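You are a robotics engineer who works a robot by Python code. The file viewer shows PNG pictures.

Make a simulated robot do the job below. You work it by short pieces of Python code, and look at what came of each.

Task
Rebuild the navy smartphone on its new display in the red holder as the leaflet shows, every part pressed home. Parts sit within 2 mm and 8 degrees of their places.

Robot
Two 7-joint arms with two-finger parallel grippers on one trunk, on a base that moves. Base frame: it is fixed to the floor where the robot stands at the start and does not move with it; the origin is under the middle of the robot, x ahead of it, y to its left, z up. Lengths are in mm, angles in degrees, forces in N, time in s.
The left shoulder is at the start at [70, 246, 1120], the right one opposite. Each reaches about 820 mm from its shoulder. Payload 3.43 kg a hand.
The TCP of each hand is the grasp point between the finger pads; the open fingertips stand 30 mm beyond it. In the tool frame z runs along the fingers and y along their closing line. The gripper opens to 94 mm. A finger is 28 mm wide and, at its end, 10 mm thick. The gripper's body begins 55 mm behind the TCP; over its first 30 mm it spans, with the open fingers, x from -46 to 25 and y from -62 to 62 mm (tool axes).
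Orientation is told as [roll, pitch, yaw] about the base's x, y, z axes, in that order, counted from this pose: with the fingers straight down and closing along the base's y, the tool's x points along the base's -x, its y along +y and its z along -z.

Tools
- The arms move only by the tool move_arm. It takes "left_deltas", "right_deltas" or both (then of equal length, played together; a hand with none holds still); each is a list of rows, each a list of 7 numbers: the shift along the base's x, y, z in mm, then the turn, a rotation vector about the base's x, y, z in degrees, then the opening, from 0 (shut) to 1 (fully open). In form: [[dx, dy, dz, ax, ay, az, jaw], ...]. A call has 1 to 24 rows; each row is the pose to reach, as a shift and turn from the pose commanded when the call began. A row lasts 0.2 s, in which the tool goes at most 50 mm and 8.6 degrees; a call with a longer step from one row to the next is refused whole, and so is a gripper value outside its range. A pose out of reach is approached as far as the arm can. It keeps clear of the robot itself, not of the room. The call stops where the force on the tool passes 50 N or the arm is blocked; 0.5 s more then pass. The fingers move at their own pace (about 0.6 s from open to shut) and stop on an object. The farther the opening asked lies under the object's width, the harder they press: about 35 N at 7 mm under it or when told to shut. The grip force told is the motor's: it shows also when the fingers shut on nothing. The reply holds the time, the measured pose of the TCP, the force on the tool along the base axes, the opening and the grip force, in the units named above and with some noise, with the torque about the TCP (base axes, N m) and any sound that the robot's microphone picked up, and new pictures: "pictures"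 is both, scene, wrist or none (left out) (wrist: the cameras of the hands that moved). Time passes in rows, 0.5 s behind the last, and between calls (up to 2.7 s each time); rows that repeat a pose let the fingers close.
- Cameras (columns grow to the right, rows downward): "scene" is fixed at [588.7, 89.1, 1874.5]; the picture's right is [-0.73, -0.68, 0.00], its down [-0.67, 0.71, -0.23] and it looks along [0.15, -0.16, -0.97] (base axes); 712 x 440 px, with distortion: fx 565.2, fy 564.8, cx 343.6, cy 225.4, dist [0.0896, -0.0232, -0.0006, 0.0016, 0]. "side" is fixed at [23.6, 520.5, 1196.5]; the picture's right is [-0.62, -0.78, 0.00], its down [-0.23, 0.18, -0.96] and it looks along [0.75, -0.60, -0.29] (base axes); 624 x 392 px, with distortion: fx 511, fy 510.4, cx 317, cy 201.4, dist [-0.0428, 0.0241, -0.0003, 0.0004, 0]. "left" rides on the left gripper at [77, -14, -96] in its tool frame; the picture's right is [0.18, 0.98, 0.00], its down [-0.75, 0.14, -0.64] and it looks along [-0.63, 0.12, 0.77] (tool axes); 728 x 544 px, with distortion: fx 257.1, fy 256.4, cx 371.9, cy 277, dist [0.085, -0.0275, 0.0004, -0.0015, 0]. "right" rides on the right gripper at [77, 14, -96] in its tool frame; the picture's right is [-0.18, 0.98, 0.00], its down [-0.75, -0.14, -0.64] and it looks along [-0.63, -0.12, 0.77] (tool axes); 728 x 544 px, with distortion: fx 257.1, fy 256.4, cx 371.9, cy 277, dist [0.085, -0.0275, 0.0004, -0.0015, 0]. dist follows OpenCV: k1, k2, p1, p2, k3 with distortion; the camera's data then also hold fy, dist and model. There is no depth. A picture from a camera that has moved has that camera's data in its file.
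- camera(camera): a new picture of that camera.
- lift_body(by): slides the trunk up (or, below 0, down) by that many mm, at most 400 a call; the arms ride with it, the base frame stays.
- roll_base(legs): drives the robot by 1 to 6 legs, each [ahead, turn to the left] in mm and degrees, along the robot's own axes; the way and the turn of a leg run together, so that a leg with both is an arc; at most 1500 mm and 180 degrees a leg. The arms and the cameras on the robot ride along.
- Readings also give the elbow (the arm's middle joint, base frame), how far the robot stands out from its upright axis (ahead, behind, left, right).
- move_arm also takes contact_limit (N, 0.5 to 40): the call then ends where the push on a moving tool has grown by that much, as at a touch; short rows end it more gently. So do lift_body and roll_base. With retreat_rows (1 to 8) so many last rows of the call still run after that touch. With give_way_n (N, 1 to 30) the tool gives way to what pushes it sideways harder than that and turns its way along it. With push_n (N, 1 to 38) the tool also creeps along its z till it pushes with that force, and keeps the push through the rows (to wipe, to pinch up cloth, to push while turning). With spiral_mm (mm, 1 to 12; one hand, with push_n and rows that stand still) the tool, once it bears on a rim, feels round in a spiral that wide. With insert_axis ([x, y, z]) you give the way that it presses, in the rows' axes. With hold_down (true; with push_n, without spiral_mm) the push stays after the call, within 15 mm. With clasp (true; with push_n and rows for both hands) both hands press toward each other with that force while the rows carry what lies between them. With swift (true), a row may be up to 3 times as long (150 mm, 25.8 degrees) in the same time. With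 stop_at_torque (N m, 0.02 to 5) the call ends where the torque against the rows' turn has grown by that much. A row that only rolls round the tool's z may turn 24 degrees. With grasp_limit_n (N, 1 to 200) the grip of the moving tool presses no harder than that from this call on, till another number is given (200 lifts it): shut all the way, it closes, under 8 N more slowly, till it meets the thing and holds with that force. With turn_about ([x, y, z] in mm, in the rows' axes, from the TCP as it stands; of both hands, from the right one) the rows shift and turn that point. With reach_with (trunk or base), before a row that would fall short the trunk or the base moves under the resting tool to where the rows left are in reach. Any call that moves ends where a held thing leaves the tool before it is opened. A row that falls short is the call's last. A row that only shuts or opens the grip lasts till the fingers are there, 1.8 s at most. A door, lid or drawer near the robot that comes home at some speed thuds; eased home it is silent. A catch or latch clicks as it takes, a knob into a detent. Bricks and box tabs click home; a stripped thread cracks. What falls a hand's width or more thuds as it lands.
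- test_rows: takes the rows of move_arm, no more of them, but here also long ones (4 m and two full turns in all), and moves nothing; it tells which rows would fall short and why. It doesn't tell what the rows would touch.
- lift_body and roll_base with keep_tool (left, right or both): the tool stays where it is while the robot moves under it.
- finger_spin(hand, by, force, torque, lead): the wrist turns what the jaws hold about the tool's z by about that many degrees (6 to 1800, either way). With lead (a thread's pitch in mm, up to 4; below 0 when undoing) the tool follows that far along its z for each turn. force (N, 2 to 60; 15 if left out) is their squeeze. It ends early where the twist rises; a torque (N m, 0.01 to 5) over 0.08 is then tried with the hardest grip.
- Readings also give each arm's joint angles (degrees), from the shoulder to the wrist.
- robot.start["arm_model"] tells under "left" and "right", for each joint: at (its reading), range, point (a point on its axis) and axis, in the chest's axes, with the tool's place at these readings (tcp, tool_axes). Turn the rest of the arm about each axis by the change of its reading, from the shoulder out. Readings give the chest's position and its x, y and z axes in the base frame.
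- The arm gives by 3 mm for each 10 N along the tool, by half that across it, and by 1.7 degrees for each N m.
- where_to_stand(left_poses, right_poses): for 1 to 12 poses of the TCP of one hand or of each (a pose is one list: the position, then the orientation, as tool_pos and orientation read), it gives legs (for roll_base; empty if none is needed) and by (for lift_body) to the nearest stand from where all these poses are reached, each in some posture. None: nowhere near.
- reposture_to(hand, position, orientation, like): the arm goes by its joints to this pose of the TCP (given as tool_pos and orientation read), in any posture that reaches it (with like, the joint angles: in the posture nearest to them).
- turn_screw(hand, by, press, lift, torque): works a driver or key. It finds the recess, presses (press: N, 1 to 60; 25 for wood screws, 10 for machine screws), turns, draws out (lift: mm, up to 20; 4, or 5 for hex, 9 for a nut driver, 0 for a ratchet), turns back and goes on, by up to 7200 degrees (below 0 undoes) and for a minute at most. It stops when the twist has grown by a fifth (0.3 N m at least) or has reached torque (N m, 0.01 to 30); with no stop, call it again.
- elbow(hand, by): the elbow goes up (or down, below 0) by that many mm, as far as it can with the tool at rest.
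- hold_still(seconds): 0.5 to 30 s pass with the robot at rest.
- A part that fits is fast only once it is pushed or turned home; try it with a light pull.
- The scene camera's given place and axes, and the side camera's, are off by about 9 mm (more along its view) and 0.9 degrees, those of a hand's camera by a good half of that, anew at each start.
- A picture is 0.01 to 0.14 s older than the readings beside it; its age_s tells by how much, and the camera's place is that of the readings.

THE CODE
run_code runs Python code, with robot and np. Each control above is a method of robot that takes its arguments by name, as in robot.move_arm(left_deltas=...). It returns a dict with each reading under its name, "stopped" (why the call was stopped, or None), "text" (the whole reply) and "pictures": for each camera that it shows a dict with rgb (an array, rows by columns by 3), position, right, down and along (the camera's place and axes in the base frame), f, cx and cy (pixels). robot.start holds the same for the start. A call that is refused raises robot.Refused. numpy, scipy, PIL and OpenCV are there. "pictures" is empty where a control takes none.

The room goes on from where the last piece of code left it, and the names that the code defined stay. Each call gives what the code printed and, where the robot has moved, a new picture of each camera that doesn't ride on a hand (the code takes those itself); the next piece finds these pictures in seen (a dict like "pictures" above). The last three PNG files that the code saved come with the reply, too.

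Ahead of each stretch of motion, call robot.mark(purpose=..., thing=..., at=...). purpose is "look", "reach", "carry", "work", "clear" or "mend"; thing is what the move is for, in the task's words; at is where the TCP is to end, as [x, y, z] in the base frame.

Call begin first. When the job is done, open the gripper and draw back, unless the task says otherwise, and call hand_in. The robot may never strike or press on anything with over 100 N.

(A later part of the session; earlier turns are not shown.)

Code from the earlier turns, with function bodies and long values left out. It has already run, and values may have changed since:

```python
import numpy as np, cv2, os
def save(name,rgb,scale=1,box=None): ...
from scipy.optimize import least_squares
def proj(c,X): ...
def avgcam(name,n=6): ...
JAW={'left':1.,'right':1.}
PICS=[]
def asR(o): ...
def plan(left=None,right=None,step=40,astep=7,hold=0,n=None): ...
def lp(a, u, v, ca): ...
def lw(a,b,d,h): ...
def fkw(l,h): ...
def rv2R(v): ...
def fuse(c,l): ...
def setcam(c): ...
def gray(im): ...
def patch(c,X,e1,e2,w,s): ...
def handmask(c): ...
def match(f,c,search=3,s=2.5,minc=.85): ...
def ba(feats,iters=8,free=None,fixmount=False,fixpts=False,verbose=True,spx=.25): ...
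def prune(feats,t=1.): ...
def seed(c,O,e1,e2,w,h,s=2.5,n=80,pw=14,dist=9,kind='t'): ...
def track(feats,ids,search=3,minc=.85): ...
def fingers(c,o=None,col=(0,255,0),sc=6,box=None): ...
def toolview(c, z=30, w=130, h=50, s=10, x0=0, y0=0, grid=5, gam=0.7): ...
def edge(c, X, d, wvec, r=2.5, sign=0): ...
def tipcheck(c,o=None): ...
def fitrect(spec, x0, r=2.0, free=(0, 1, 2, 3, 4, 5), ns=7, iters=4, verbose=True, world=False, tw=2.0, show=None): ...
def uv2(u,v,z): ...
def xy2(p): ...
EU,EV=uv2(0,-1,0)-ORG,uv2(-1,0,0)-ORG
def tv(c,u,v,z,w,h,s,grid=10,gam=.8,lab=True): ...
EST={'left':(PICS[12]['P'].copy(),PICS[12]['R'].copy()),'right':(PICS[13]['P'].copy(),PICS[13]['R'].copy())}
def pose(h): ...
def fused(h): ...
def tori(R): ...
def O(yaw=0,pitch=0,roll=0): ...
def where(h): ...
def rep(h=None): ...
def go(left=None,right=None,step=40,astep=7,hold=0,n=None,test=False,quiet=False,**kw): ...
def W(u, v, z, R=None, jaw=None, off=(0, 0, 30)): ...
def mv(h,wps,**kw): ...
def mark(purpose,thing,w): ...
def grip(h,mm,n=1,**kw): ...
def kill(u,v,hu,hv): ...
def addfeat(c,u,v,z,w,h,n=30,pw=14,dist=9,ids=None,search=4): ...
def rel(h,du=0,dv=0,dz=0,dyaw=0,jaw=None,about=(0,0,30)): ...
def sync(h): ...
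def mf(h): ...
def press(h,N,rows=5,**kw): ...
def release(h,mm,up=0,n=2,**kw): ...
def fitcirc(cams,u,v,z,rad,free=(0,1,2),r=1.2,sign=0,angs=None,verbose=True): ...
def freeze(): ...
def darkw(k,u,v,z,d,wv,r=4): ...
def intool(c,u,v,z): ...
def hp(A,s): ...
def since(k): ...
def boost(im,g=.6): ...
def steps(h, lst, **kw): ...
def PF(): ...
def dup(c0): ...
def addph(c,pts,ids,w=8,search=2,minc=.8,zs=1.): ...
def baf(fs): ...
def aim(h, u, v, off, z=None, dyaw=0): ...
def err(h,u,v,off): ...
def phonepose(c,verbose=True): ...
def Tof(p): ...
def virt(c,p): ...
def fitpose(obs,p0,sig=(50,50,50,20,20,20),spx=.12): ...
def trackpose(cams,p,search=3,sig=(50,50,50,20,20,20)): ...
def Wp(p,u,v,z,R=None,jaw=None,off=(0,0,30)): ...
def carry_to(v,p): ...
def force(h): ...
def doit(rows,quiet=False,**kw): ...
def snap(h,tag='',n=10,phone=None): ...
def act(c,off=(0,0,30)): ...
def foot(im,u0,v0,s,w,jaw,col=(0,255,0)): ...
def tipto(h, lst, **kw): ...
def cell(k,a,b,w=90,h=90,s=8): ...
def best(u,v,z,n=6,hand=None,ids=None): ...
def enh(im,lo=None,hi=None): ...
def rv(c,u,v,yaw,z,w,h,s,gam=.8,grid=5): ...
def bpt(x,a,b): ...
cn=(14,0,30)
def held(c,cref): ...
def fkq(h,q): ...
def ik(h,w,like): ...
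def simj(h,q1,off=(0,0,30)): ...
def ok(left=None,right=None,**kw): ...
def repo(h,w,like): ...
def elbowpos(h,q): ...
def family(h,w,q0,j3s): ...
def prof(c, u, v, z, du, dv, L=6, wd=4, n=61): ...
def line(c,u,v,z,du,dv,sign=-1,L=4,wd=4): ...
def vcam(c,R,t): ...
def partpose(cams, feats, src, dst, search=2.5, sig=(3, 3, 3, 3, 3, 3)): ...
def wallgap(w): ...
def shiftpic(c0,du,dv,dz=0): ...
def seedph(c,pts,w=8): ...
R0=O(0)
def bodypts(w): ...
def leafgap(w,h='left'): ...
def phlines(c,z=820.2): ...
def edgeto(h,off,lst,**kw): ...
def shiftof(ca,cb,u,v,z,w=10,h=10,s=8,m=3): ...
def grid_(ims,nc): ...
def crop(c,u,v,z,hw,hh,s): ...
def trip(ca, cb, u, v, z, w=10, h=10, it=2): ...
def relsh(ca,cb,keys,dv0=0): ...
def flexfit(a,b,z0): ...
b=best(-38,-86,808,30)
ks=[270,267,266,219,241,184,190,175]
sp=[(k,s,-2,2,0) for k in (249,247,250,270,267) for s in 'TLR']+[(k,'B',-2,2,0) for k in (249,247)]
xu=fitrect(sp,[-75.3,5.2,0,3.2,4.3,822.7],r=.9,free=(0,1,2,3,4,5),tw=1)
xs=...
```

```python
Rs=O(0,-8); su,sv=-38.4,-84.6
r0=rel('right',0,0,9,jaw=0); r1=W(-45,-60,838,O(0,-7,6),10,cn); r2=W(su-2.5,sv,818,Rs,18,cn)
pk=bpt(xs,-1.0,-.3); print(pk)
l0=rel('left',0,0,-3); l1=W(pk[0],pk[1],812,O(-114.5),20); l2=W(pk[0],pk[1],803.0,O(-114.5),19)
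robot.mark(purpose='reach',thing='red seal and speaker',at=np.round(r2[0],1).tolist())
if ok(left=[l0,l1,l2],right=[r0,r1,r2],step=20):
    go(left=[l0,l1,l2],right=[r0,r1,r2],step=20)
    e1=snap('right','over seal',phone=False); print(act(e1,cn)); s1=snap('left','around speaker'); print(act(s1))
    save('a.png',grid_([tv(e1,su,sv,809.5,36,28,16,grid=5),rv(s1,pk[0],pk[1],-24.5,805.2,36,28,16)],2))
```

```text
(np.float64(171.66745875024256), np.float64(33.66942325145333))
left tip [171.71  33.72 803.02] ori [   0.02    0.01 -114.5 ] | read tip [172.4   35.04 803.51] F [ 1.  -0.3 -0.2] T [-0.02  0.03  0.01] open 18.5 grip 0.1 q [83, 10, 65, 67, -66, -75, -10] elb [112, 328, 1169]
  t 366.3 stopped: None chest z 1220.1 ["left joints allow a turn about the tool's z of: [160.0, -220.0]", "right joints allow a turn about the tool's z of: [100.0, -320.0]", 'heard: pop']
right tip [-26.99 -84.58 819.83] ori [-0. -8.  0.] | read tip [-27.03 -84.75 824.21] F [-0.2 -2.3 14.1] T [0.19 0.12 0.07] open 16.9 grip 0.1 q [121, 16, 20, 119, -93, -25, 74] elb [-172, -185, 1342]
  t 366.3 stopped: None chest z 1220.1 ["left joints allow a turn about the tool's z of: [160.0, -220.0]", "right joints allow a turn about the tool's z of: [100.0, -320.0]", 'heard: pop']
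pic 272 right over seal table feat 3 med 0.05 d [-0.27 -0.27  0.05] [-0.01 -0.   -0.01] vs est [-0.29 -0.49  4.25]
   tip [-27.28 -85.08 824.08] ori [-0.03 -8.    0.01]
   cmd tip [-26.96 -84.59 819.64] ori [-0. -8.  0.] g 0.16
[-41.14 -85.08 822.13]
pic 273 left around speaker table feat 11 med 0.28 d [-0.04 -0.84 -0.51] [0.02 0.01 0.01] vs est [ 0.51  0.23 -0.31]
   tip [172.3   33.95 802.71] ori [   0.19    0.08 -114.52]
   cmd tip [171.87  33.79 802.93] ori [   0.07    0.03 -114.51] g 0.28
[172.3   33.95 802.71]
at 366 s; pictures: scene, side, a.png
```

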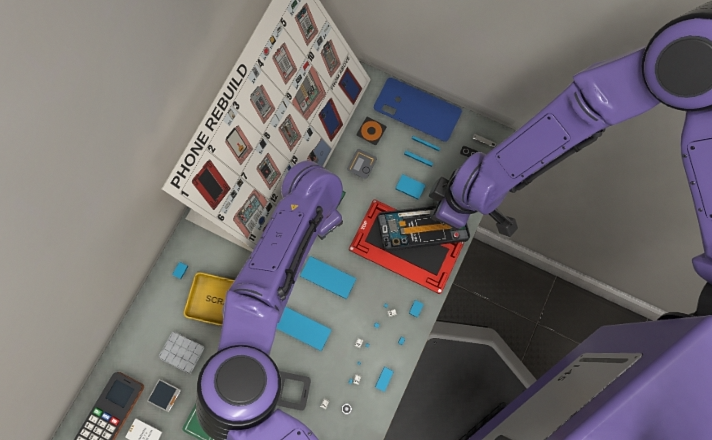

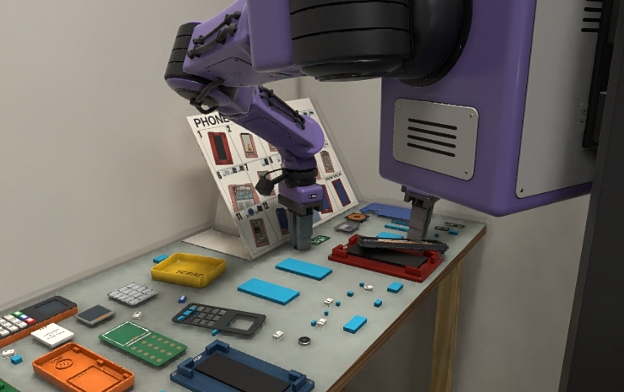

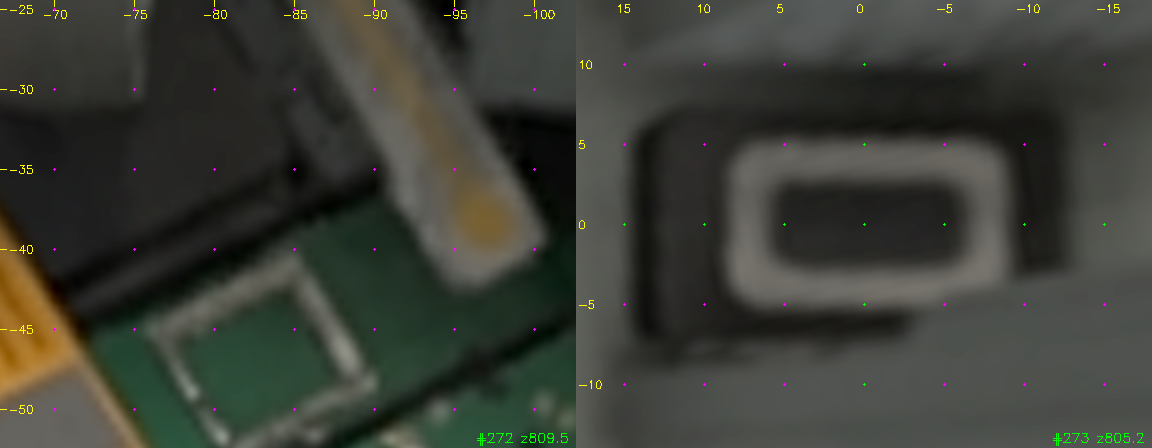

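```python
save('a.png',e1['rgb'],2); save('b.png',s1['rgb'],3,(0,180,380,400))
sd=avgcam('side',8); sc=avgcam('scene',8)
save('c.png',np.vstack([cv2.resize(sd['rgb'][200:300,310:490],None,fx=7,fy=7,interpolation=cv2.INTER_CUBIC),cv2.resize(sc['rgb'][170:300,330:510],None,fx=7,fy=7,interpolation=cv2.INTER_CUBIC)]))
```

```text
at 366 s; pictures: a.png, b.png, c.png
```

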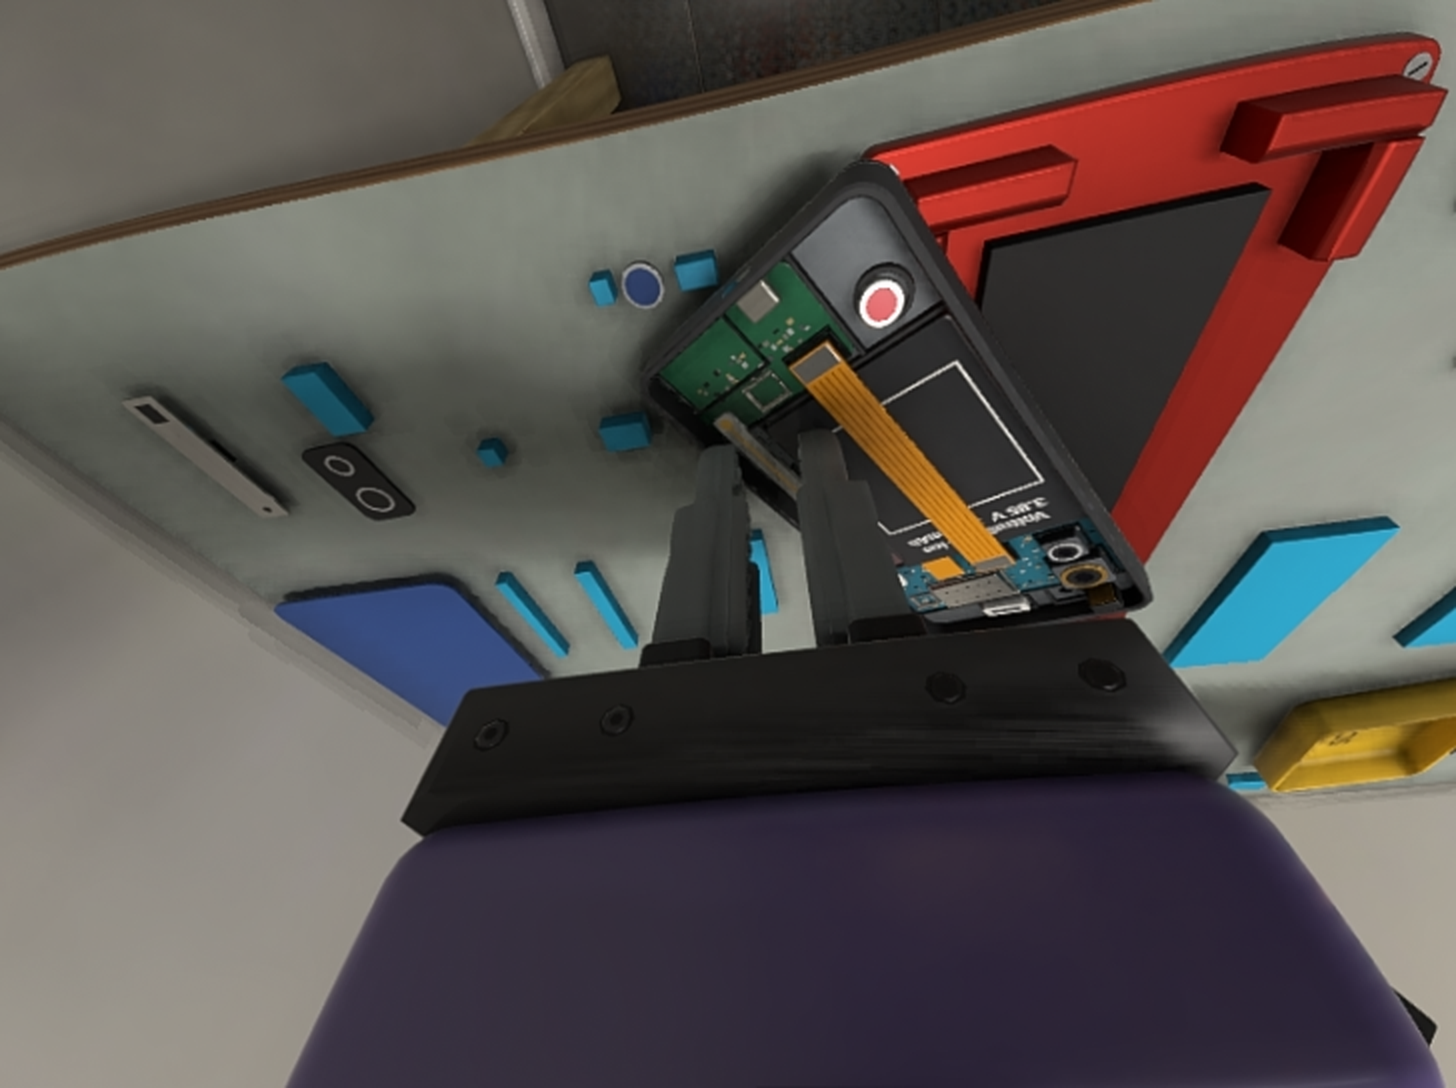

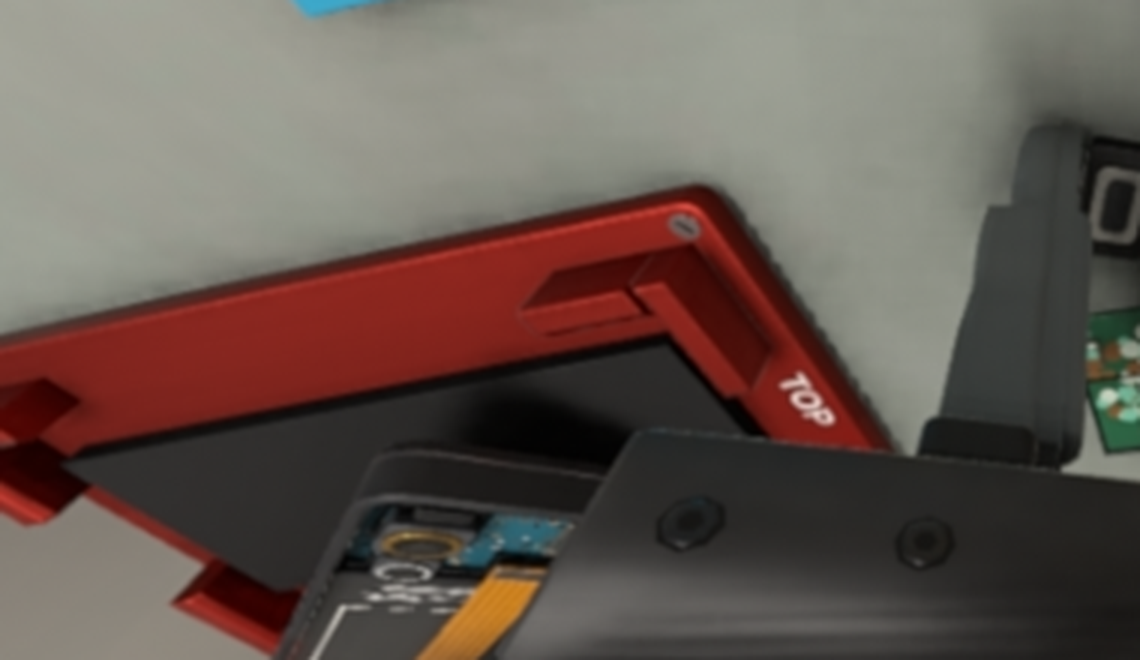

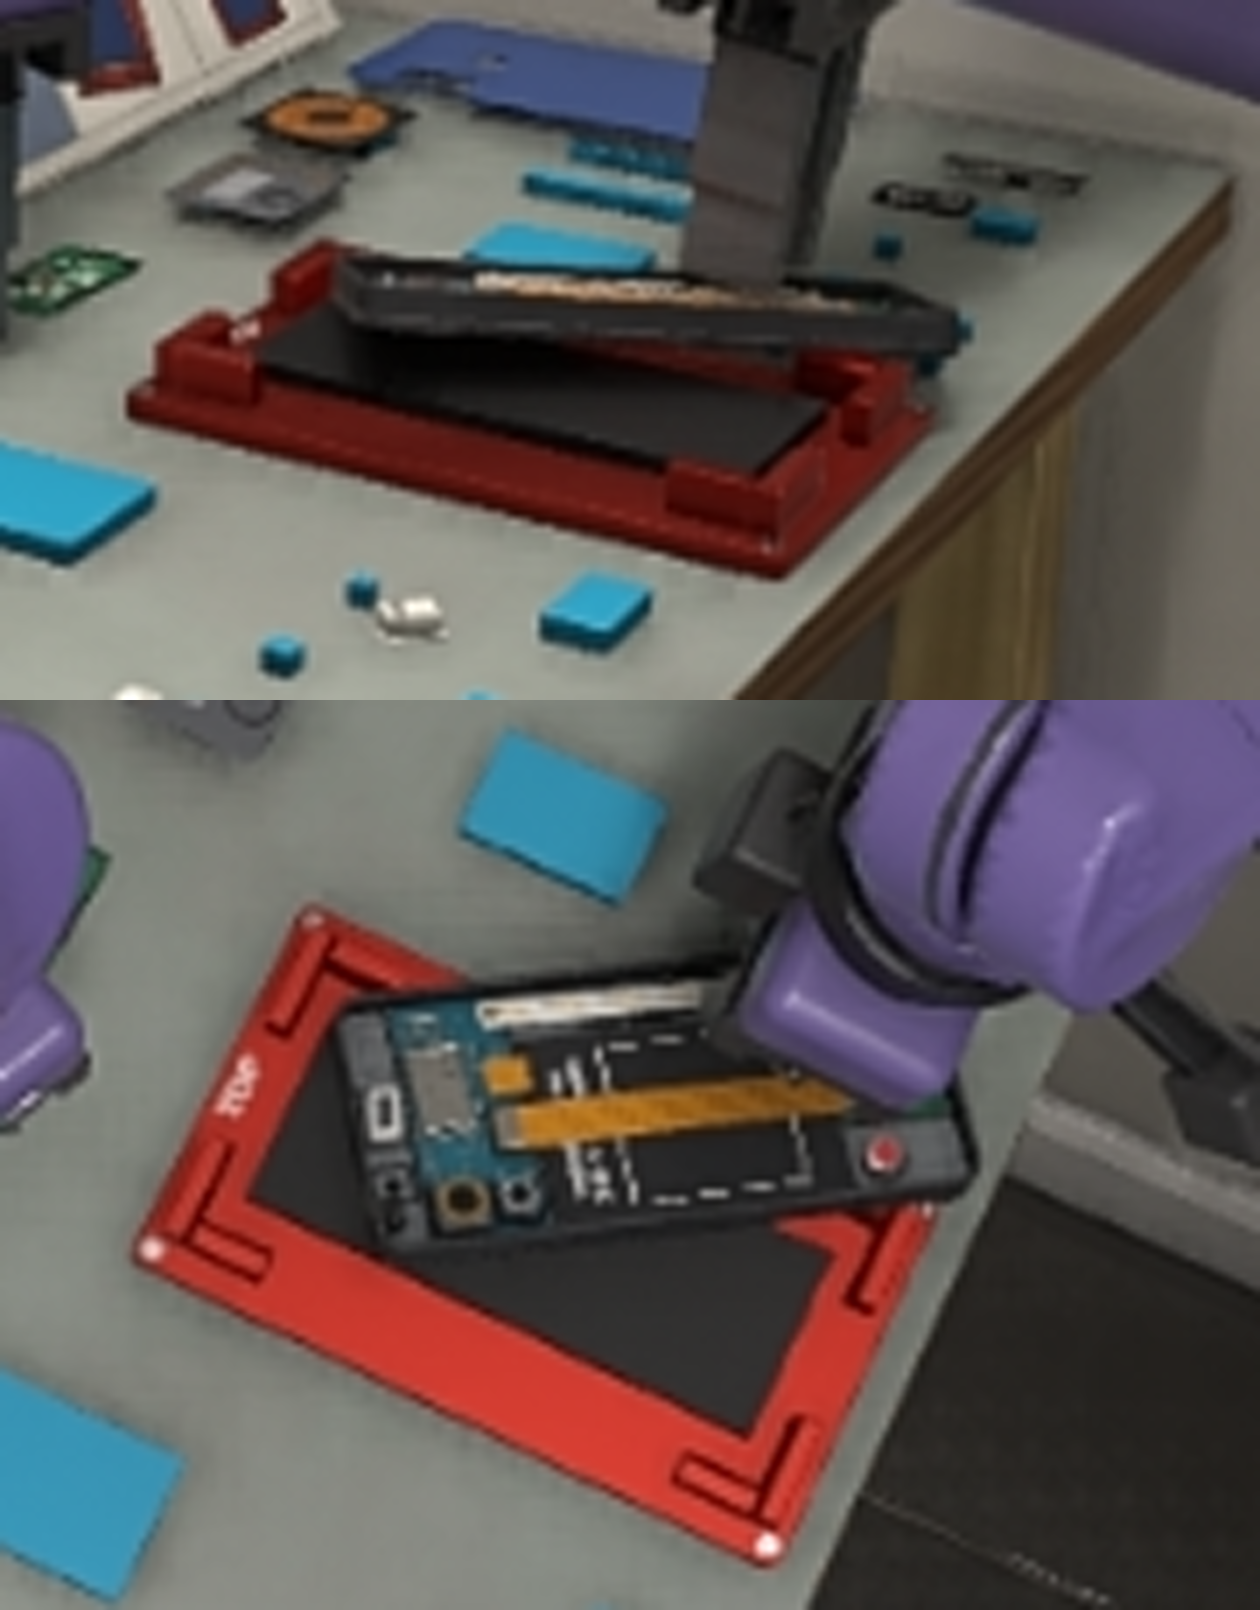

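```python
w=rel('right',0,0,16); mark('mend','phone',w)
zs=[1.5,3,4.2,5,5.7,6.4,7.1,7.8,8.5,9.2,9.9,10.6,11.3,12,13,14,15,16]
r=steps('right',[(0,0,z,17) for z in zs])
e2=snap('right','phone askew',phone=False); s2=snap('left','phone askew l')
save('a.png',e2['rgb'],2)
sd=avgcam('side',8); sc=avgcam('scene',8)
save('c.png',np.vstack([cv2.resize(sd['rgb'][200:300,310:490],None,fx=7,fy=7,interpolation=cv2.INTER_CUBIC),cv2.resize(sc['rgb'][170:300,330:510],None,fx=7,fy=7,interpolation=cv2.INTER_CUBIC)]))
```

```text
right tip [-26.96 -84.56 835.62] ori [-0.02 -7.99 -0.  ] | read tip [-26.9  -84.27 835.39] F [-0.2 -0.7 -0.4] T [-0.   -0.01  0.  ] open 17.4 grip 0.0 q [123, 16, 20, 121, -90, -25, 72] elb [-177, -182, 1353]
  t 370.1 stopped: None chest z 1220.4 ["right joints allow a turn about the tool's z of: [350.0, -240.0]"]
pic 274 right phone askew table feat 5 med 0.05 d [ 0.05 -0.03 -0.04] [ 0. -0. -0.] vs est [ 0.23  0.23 -0.37]
   tip [-26.77 -84.43 835.24] ori [-0.2  -7.91 -0.01]
   cmd tip [-26.86 -84.48 835.44] ori [-0.08 -7.97 -0.01] g 0.47
pic 275 left phone askew l table feat 11 med 0.27 d [-0.18 -0.86 -0.3 ] [ 0.02  0.   -0.  ] vs est [ 0.98 -0.44 -0.81]
   tip [172.87  33.37 802.13] ori [   0.1     0.09 -114.54]
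   cmd tip [172.09  33.7  802.76] ori [   0.08    0.04 -114.52] g 0.22
at 370 s; pictures: scene, side, a.png, c.png
```

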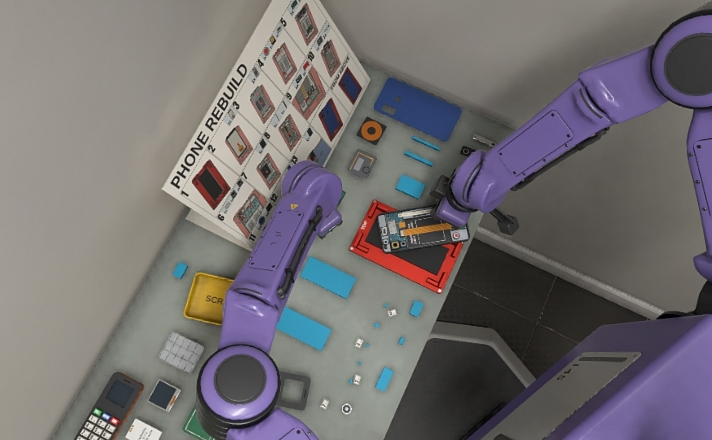

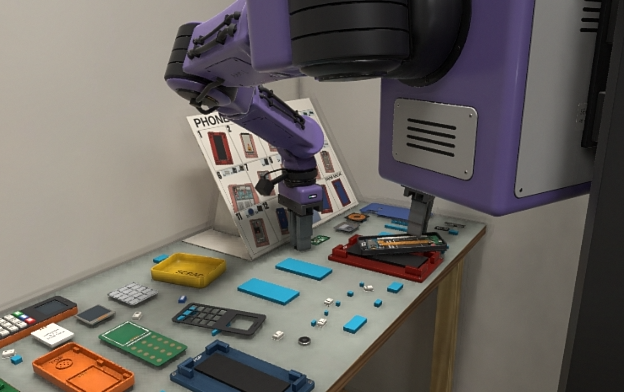

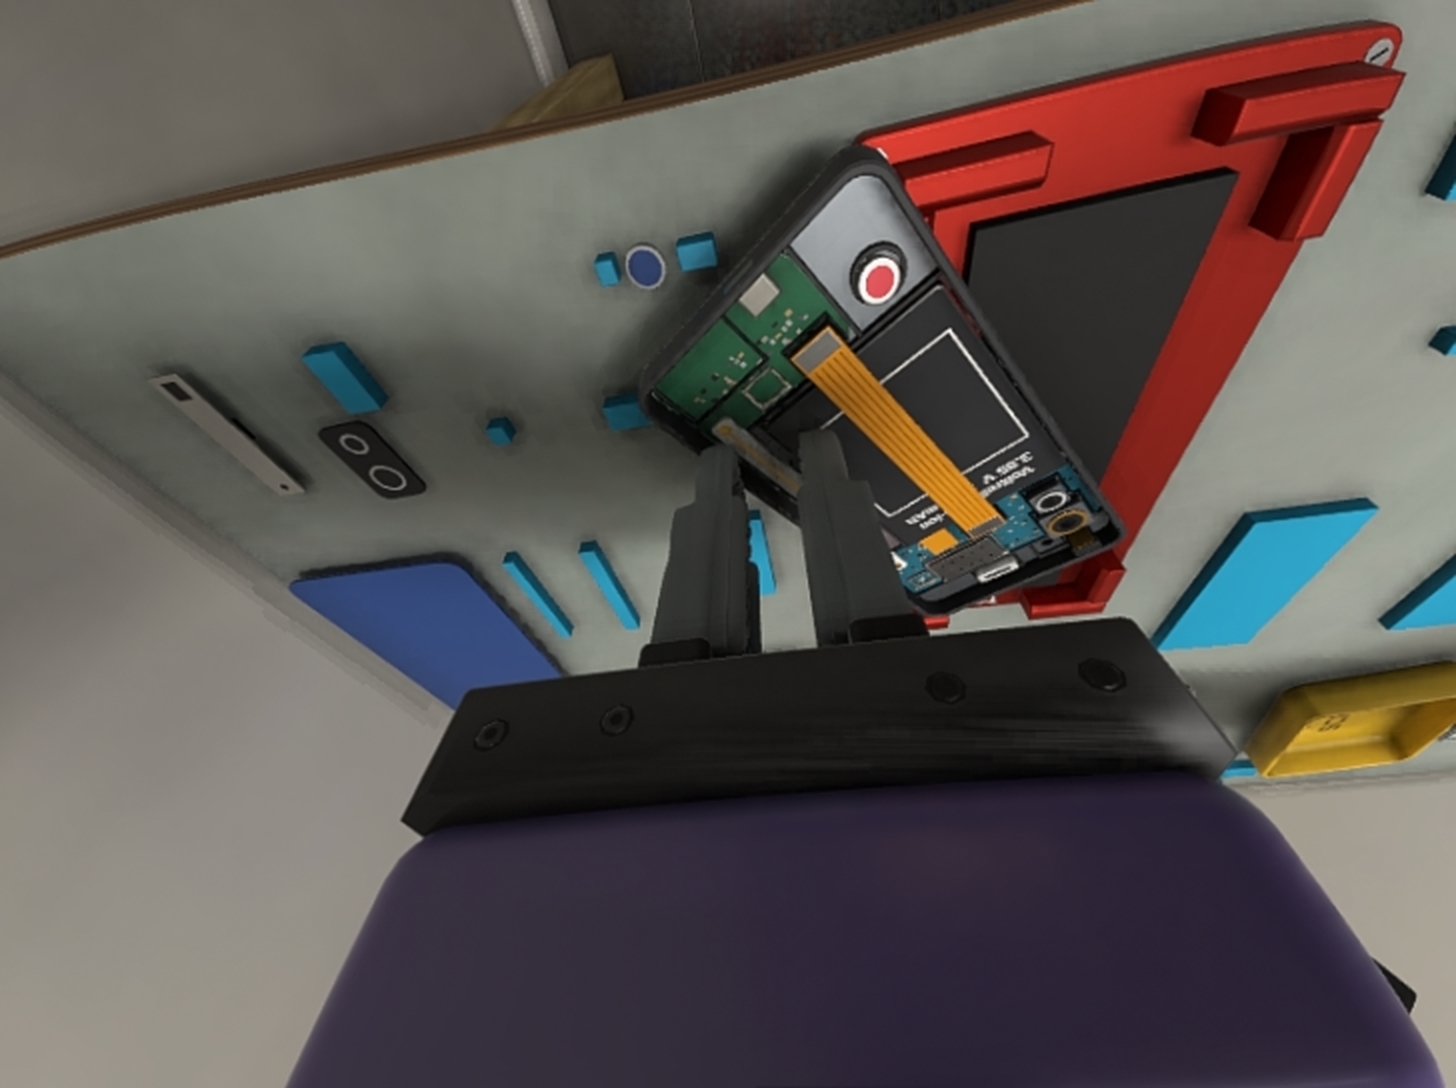

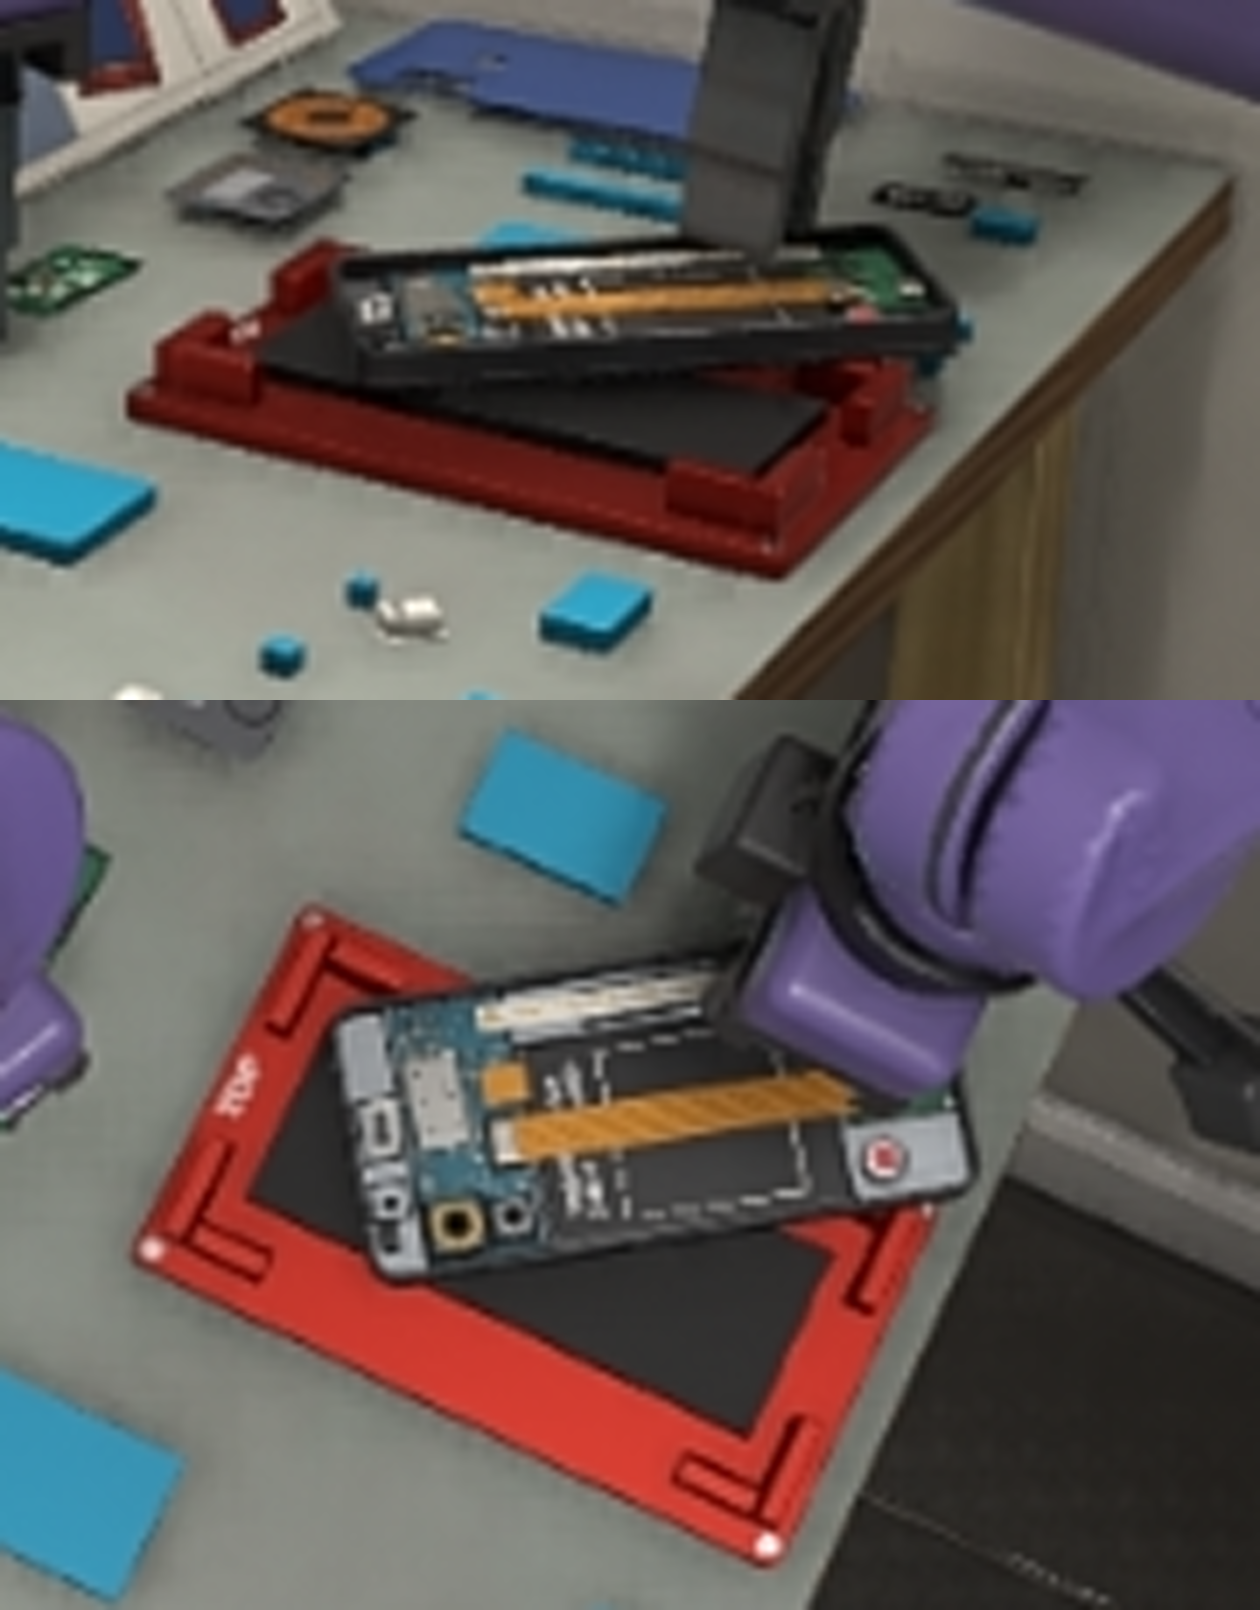

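```python
PP=np.array([(-58.4,26.2,822),(-35.7,31.9,823.1),(11.6,32,823.1),(11.6,-15,823.1),(56.6,26.6,825.9),(41.4,26.2,825.6),(-75.7,4.9,822.7),(-55.2,-28.2,821.5),(37.4,-10.5,823)])
px=np.array([(880,283),(950,329),(1027,435),(888,516),(1067,523),(1051,501),(758,293),(724,430),(939,542)])/2-.25
C0=uv2(0,0,822)
def TT(p): R=rv2R(p[3]*EU+p[4]*EV+[0,0,0])@rv2R([0,0,p[5]]); return R,uv2(p[0],p[1],p[2])-R@C0
def fn(p): R,t=TT(p); return np.concatenate([proj(e2,R@uv2(*q)+t)[0]-m for q,m in zip(PP,px)])
s=least_squares(fn,[-5,-40,828,0,0,30]); print(s.x,np.abs(s.fun).max()); pp=s.x
print(EU,EV)
R,t=TT(pp); save('a.png',grid_([tv(dict(vcam(e2,R,t),id=274),0,0,823,100,176,6),tv(250,0,0,823,100,176,6)],2))
```

```text
[-12.55 -41.1  827.31  -3.43   0.48  34.84] 2.1425921884997763
[ 0.31 -0.95  0.  ] [-0.95 -0.31  0.  ]
at 370 s; pictures: a.png
```

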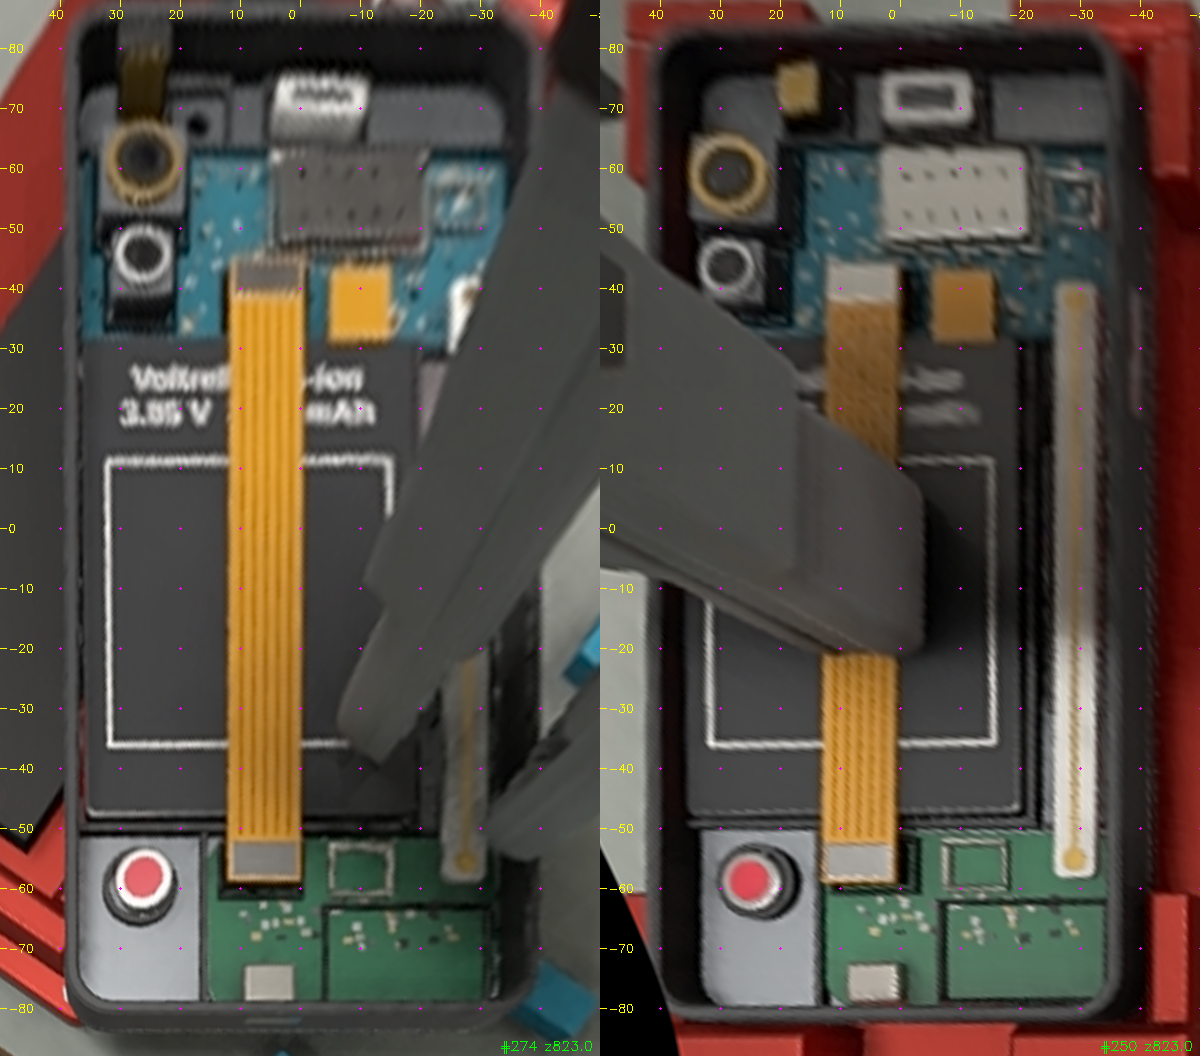

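```python
for k in (17,20,21,25,28,29,68,71): print(k,PICS[k]['tag'],act(PICS[k]),PICS[k]['open'])
REFP=[(249,(-35.7,31.9,823.1),7,7),(249,(-35.7,-15.1,823.1),7,7),(258,(11.6,32,823.1),7,7),(258,(11.6,-15,823.1),7,7),(258,(22,22,823.1),12,11),(258,(22,-7,823.1),10,11),(258,(37.4,-10.5,823),13,8),(258,(41,5.5,823.6),15,6),(249,(-56,6.3,823.6),14,9),(249,(-46,6.3,823.3),16,8),(249,(-58.4,26.2,822),7,7),(258,(41.6,26.2,825.6),8,8),(249,(-49.5,15.5,820.8),7,7),(258,(61,13,820.6),8,5)]
def phonepose(cams,p0,minc=.75,m=2.,verbose=True,prior=(5,5,5,5,5,5)):
    p=np.array(p0,float)
    for it in range(3):
        R,t=TT(p); ob=[]
        for c in cams:
            v=vcam(c,R,t)
            for k,q,w_,h_ in REFP:
                px_=proj(v,uv2(*q))[0]
                if not(8<px_[0]<720 and 8<px_[1]<400): continue
                s=shiftof(PICS[k],v,*q,w_,h_,m=m)
                if s[2]>minc and max(abs(s[0]),abs(s[1]))<m-.05: ob.append((c,uv2(*q),proj(v,uv2(q[0]+s[0],q[1]+s[1],q[2]))[0],q))
        def f(x): R,t=TT(x); return np.r_[np.concatenate([proj(c,R@X+t)[0]-mm for c,X,mm,q in ob])/.25,(x-p)/np.array(prior)]
        s=least_squares(f,p,loss='soft_l1'); p=s.x
    if verbose: print('phone',p.round(2),'n',len(ob),'rms px %.2f'%(np.std(s.fun[:-6])*.25),[(q[:2],np.round(np.hypot(*e)*.25,1)) for (c,X,mm,q),e in zip(ob,s.fun[:-6].reshape(-1,2)) if np.hypot(*e)>2.5])
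    return p
pp=phonepose([e2],pp); pp2=phonepose([e2,s2],pp)
R,t=TT(pp); print('tool in phone frame',act(vcam(e2,R,t),cn),act(vcam(e2,R,t),(14,-8.7,30)),act(vcam(e2,R,t),(14,-18.7,30)),act(vcam(e2,R,t),(14,18.7,30)))
save('a.png',s2['rgb'],4,(0,180,380,400)); save('b.png',e2['rgb'],7,(430,220,590,320))
```

```text
17 display gripped [106.42 119.62 802.19] 76.7
20 display down [ -0.52   0.45 809.69] 76.7
21 display pressed [ -0.69   0.48 809.05] 76.7
25 frame gripped [107.35 224.7  807.41] 77.3
28 frame down [  0.96   0.49 817.79] 77.3
29 frame pressed [  1.02   0.52 816.67] 77.3
68 phone gripped [  5.91  16.46 821.43] 77.3
71 phone down [  0.27   0.18 817.32] 77.0
phone [-12.58 -41.28 827.45  -3.7   -0.2   34.77] n 10 rms px 0.51 [((37.4, -10.5), np.float64(1.1)), ((-58.4, 26.2), np.float64(1.8))]
phone [-11.59 -40.89 826.28  -3.17  -0.32  34.74] n 16 rms px 0.46 [((-35.7, 31.9), np.float64(0.9)), ((37.4, -10.5), np.float64(1.2)), ((-56, 6.3), np.float64(0.8)), ((-46, 6.3), np.float64(0.8)), ((-58.4, 26.2), np.float64(1.3)), ((11.6, 32), np.float64(0.7))]
tool in phone frame [-47.91 -19.25 826.19] [-52.88 -26.39 826.25] [-58.59 -34.59 826.32] [-37.23  -3.9  826.07]
at 370 s; pictures: a.png, b.png
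```

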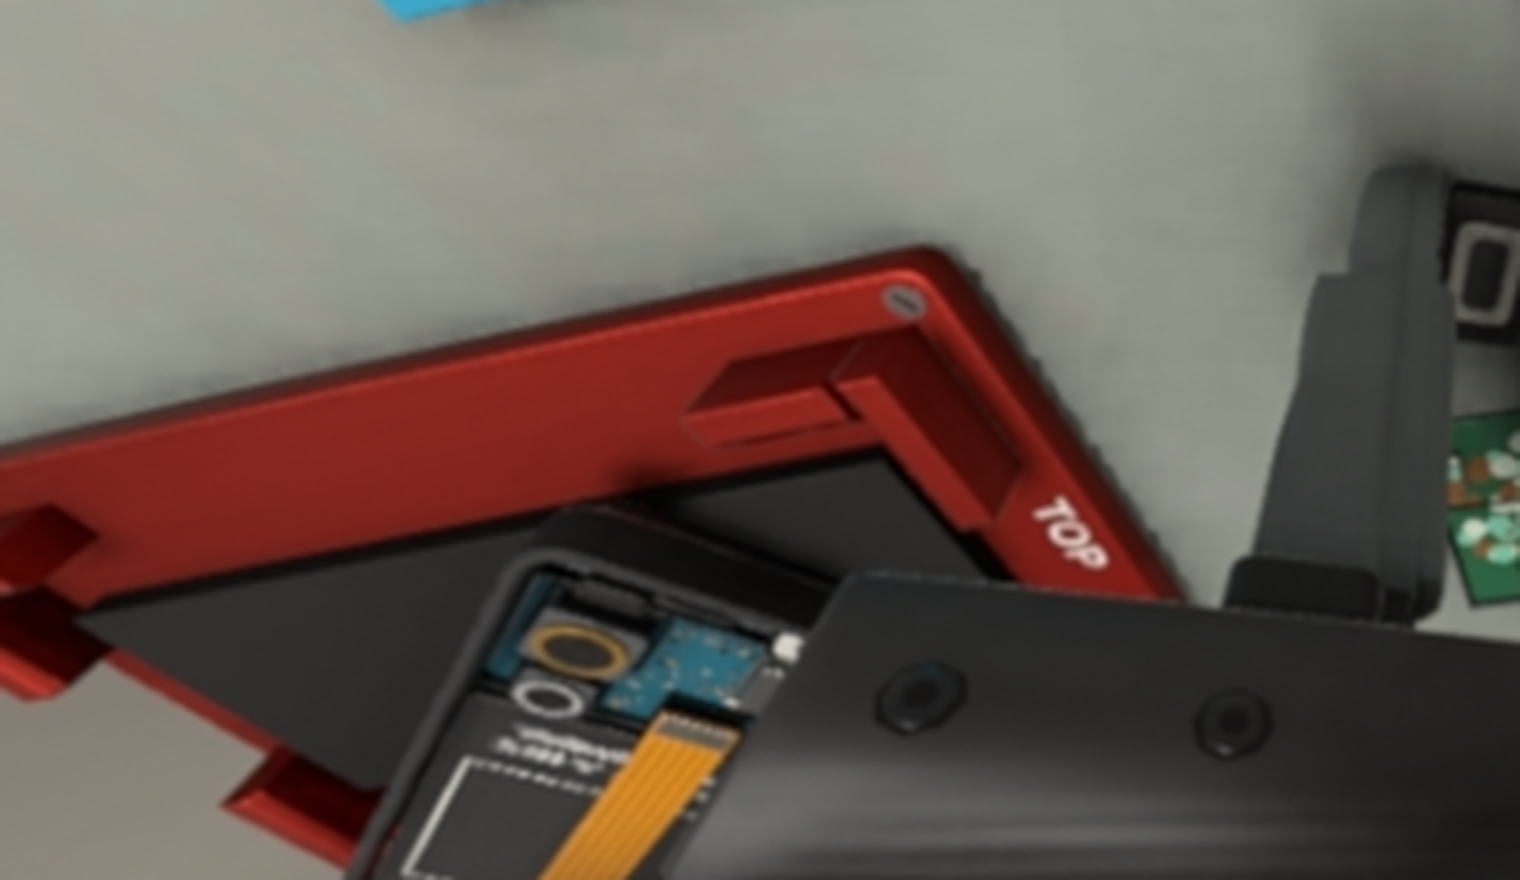

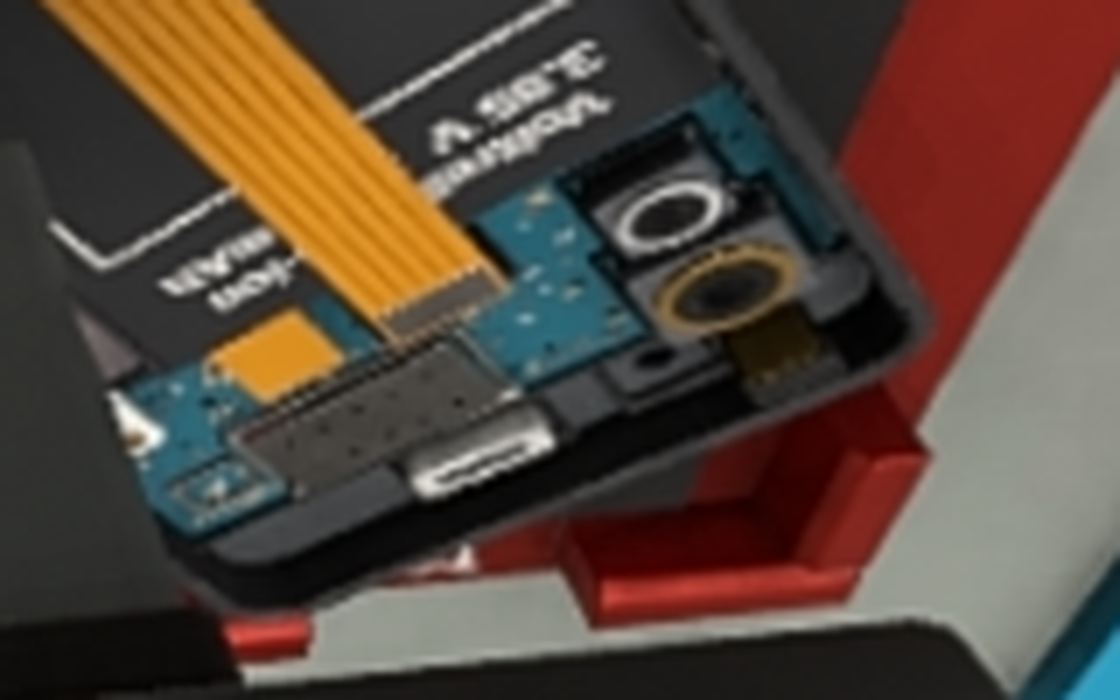

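```python
def plan2(left=None,right=None,up=None,step=40,astep=7,n=None):
    # like plan, but the hands named in up first rise straight by that many mm (3 rows), jaws unchanged
    up=up or {}; keep={h:(EST[h][0].copy(),EST[h][1].copy()) for h in EST}
    try:
        for h,z in up.items(): EST[h]=(EST[h][0]+[0,0,z],EST[h][1])
        rows=plan(left,right,step,astep,0,n)
    finally:
        for h in keep: EST[h]=keep[h]
    if up:
        for k in rows:
            h=k.split('_')[0]; z=up.get(h,0); a=np.array(rows[k]); a[:,2]+=z
            rows[k]=[[0,0,z*f,0,0,0,JAW[h]] for f in (.4,.85,1)]+a.round(3).tolist()
    return rows
def go2(left=None,right=None,up=None,step=40,astep=7,n=None,**kw):
    rows=plan2(left,right,up,step,astep,n); t=robot.test_rows(**rows)['text']
    if 'every row' not in t: print('TEST:',t); return None
    return doit(rows,**kw)
def Wp(p,u,v,z,R=None,jaw=None,off=(0,0,30)):
    # waypoint given in the frame of the phone at pose p
    Rr,t=TT(p); w=W(u,v,z,R,jaw,off); return (Rr@w[0]+t,Rr@w[1],w[2])
pp=(pp+pp2)/2
wa=Wp(pp,-20,-10,852,O(-12,-3),70); wb=Wp(pp,0,0.4,838,R0,94)
print(xy2(wb[0]),tori(wb[1]))
mark('mend','phone',wb)
go2(right=[wa,wb],up={'right':18})
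e3=snap('right','over askew phone',phone=False); s3=snap('left','askew phone l')
pp=phonepose([e3,e2,s3],pp); R,t=TT(pp); v3=dict(vcam(e3,R,t)); print(act(v3),tori(v3['R']))
save('a.png',tv(v3,0,0,823,130,176,6)); save('b.png',e3['rgb'],2)
```

```text
[ -9.56 -40.96 872.8 ] [ 2.17  2.67 34.81]
right tip [-11.5  -40.75 842.93] ori [ 2.18  2.69 34.81] | read tip [-12.06 -40.47 843.24] F [-1.1 -0.1 -1.2] T [-0.02 -0.03 -0.02] open 94.0 grip 0.1 q [115, 17, 35, 111, -60, -48, 24] elb [-162, -188, 1319]
  t 372.6 stopped: None chest z 1218.5 ["right joints allow a turn about the tool's z of: [210.0, -210.0]"]
pic 276 right over askew phone table feat 23 med 0.12 d [-0.14 -0.43  0.17] [ 0.04  0.05 -0.1 ] vs est [-0.4  -0.26  0.33]
   tip [-11.98 -41.   843.27] ori [ 2.29  2.81 34.78]
   cmd tip [-11.8  -40.93 843.17] ori [ 2.21  2.72 34.8 ] g 0.71
pic 277 left askew phone l table feat 11 med 0.26 d [-0.33 -1.19  0.44] [-0.01 -0.02  0.01] vs est [ 0.62 -0.4  -0.58]
   tip [172.73  33.33 802.17] ori [   0.09    0.11 -114.54]
   cmd tip [172.21  33.64 802.65] ori [   0.08    0.06 -114.53] g 0.18
phone [-11.76 -41.24 826.3   -3.22  -0.25  34.81] n 28 rms px 0.49 [((-35.7, 31.9), np.float64(0.8)), ((37.4, -10.5), np.float64(1.5)), ((-49.5, 15.5), np.float64(0.6)), ((-35.7, 31.9), np.float64(1.2)), ((11.6, 32), np.float64(0.8)), ((11.6, -15), np.float64(0.7)), ((22, 22), np.float64(0.9)), ((22, -7), np.float64(0.7)), ((37.4, -10.5), np.float64(0.9)), ((-58.4, 26.2), np.float64(1.8)), ((41.6, 26.2), np.float64(0.9))]
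[ -0.78   0.93 838.92] [ 0.24  0.3  -0.09]
at 373 s; pictures: scene, side, a.png, b.png
```

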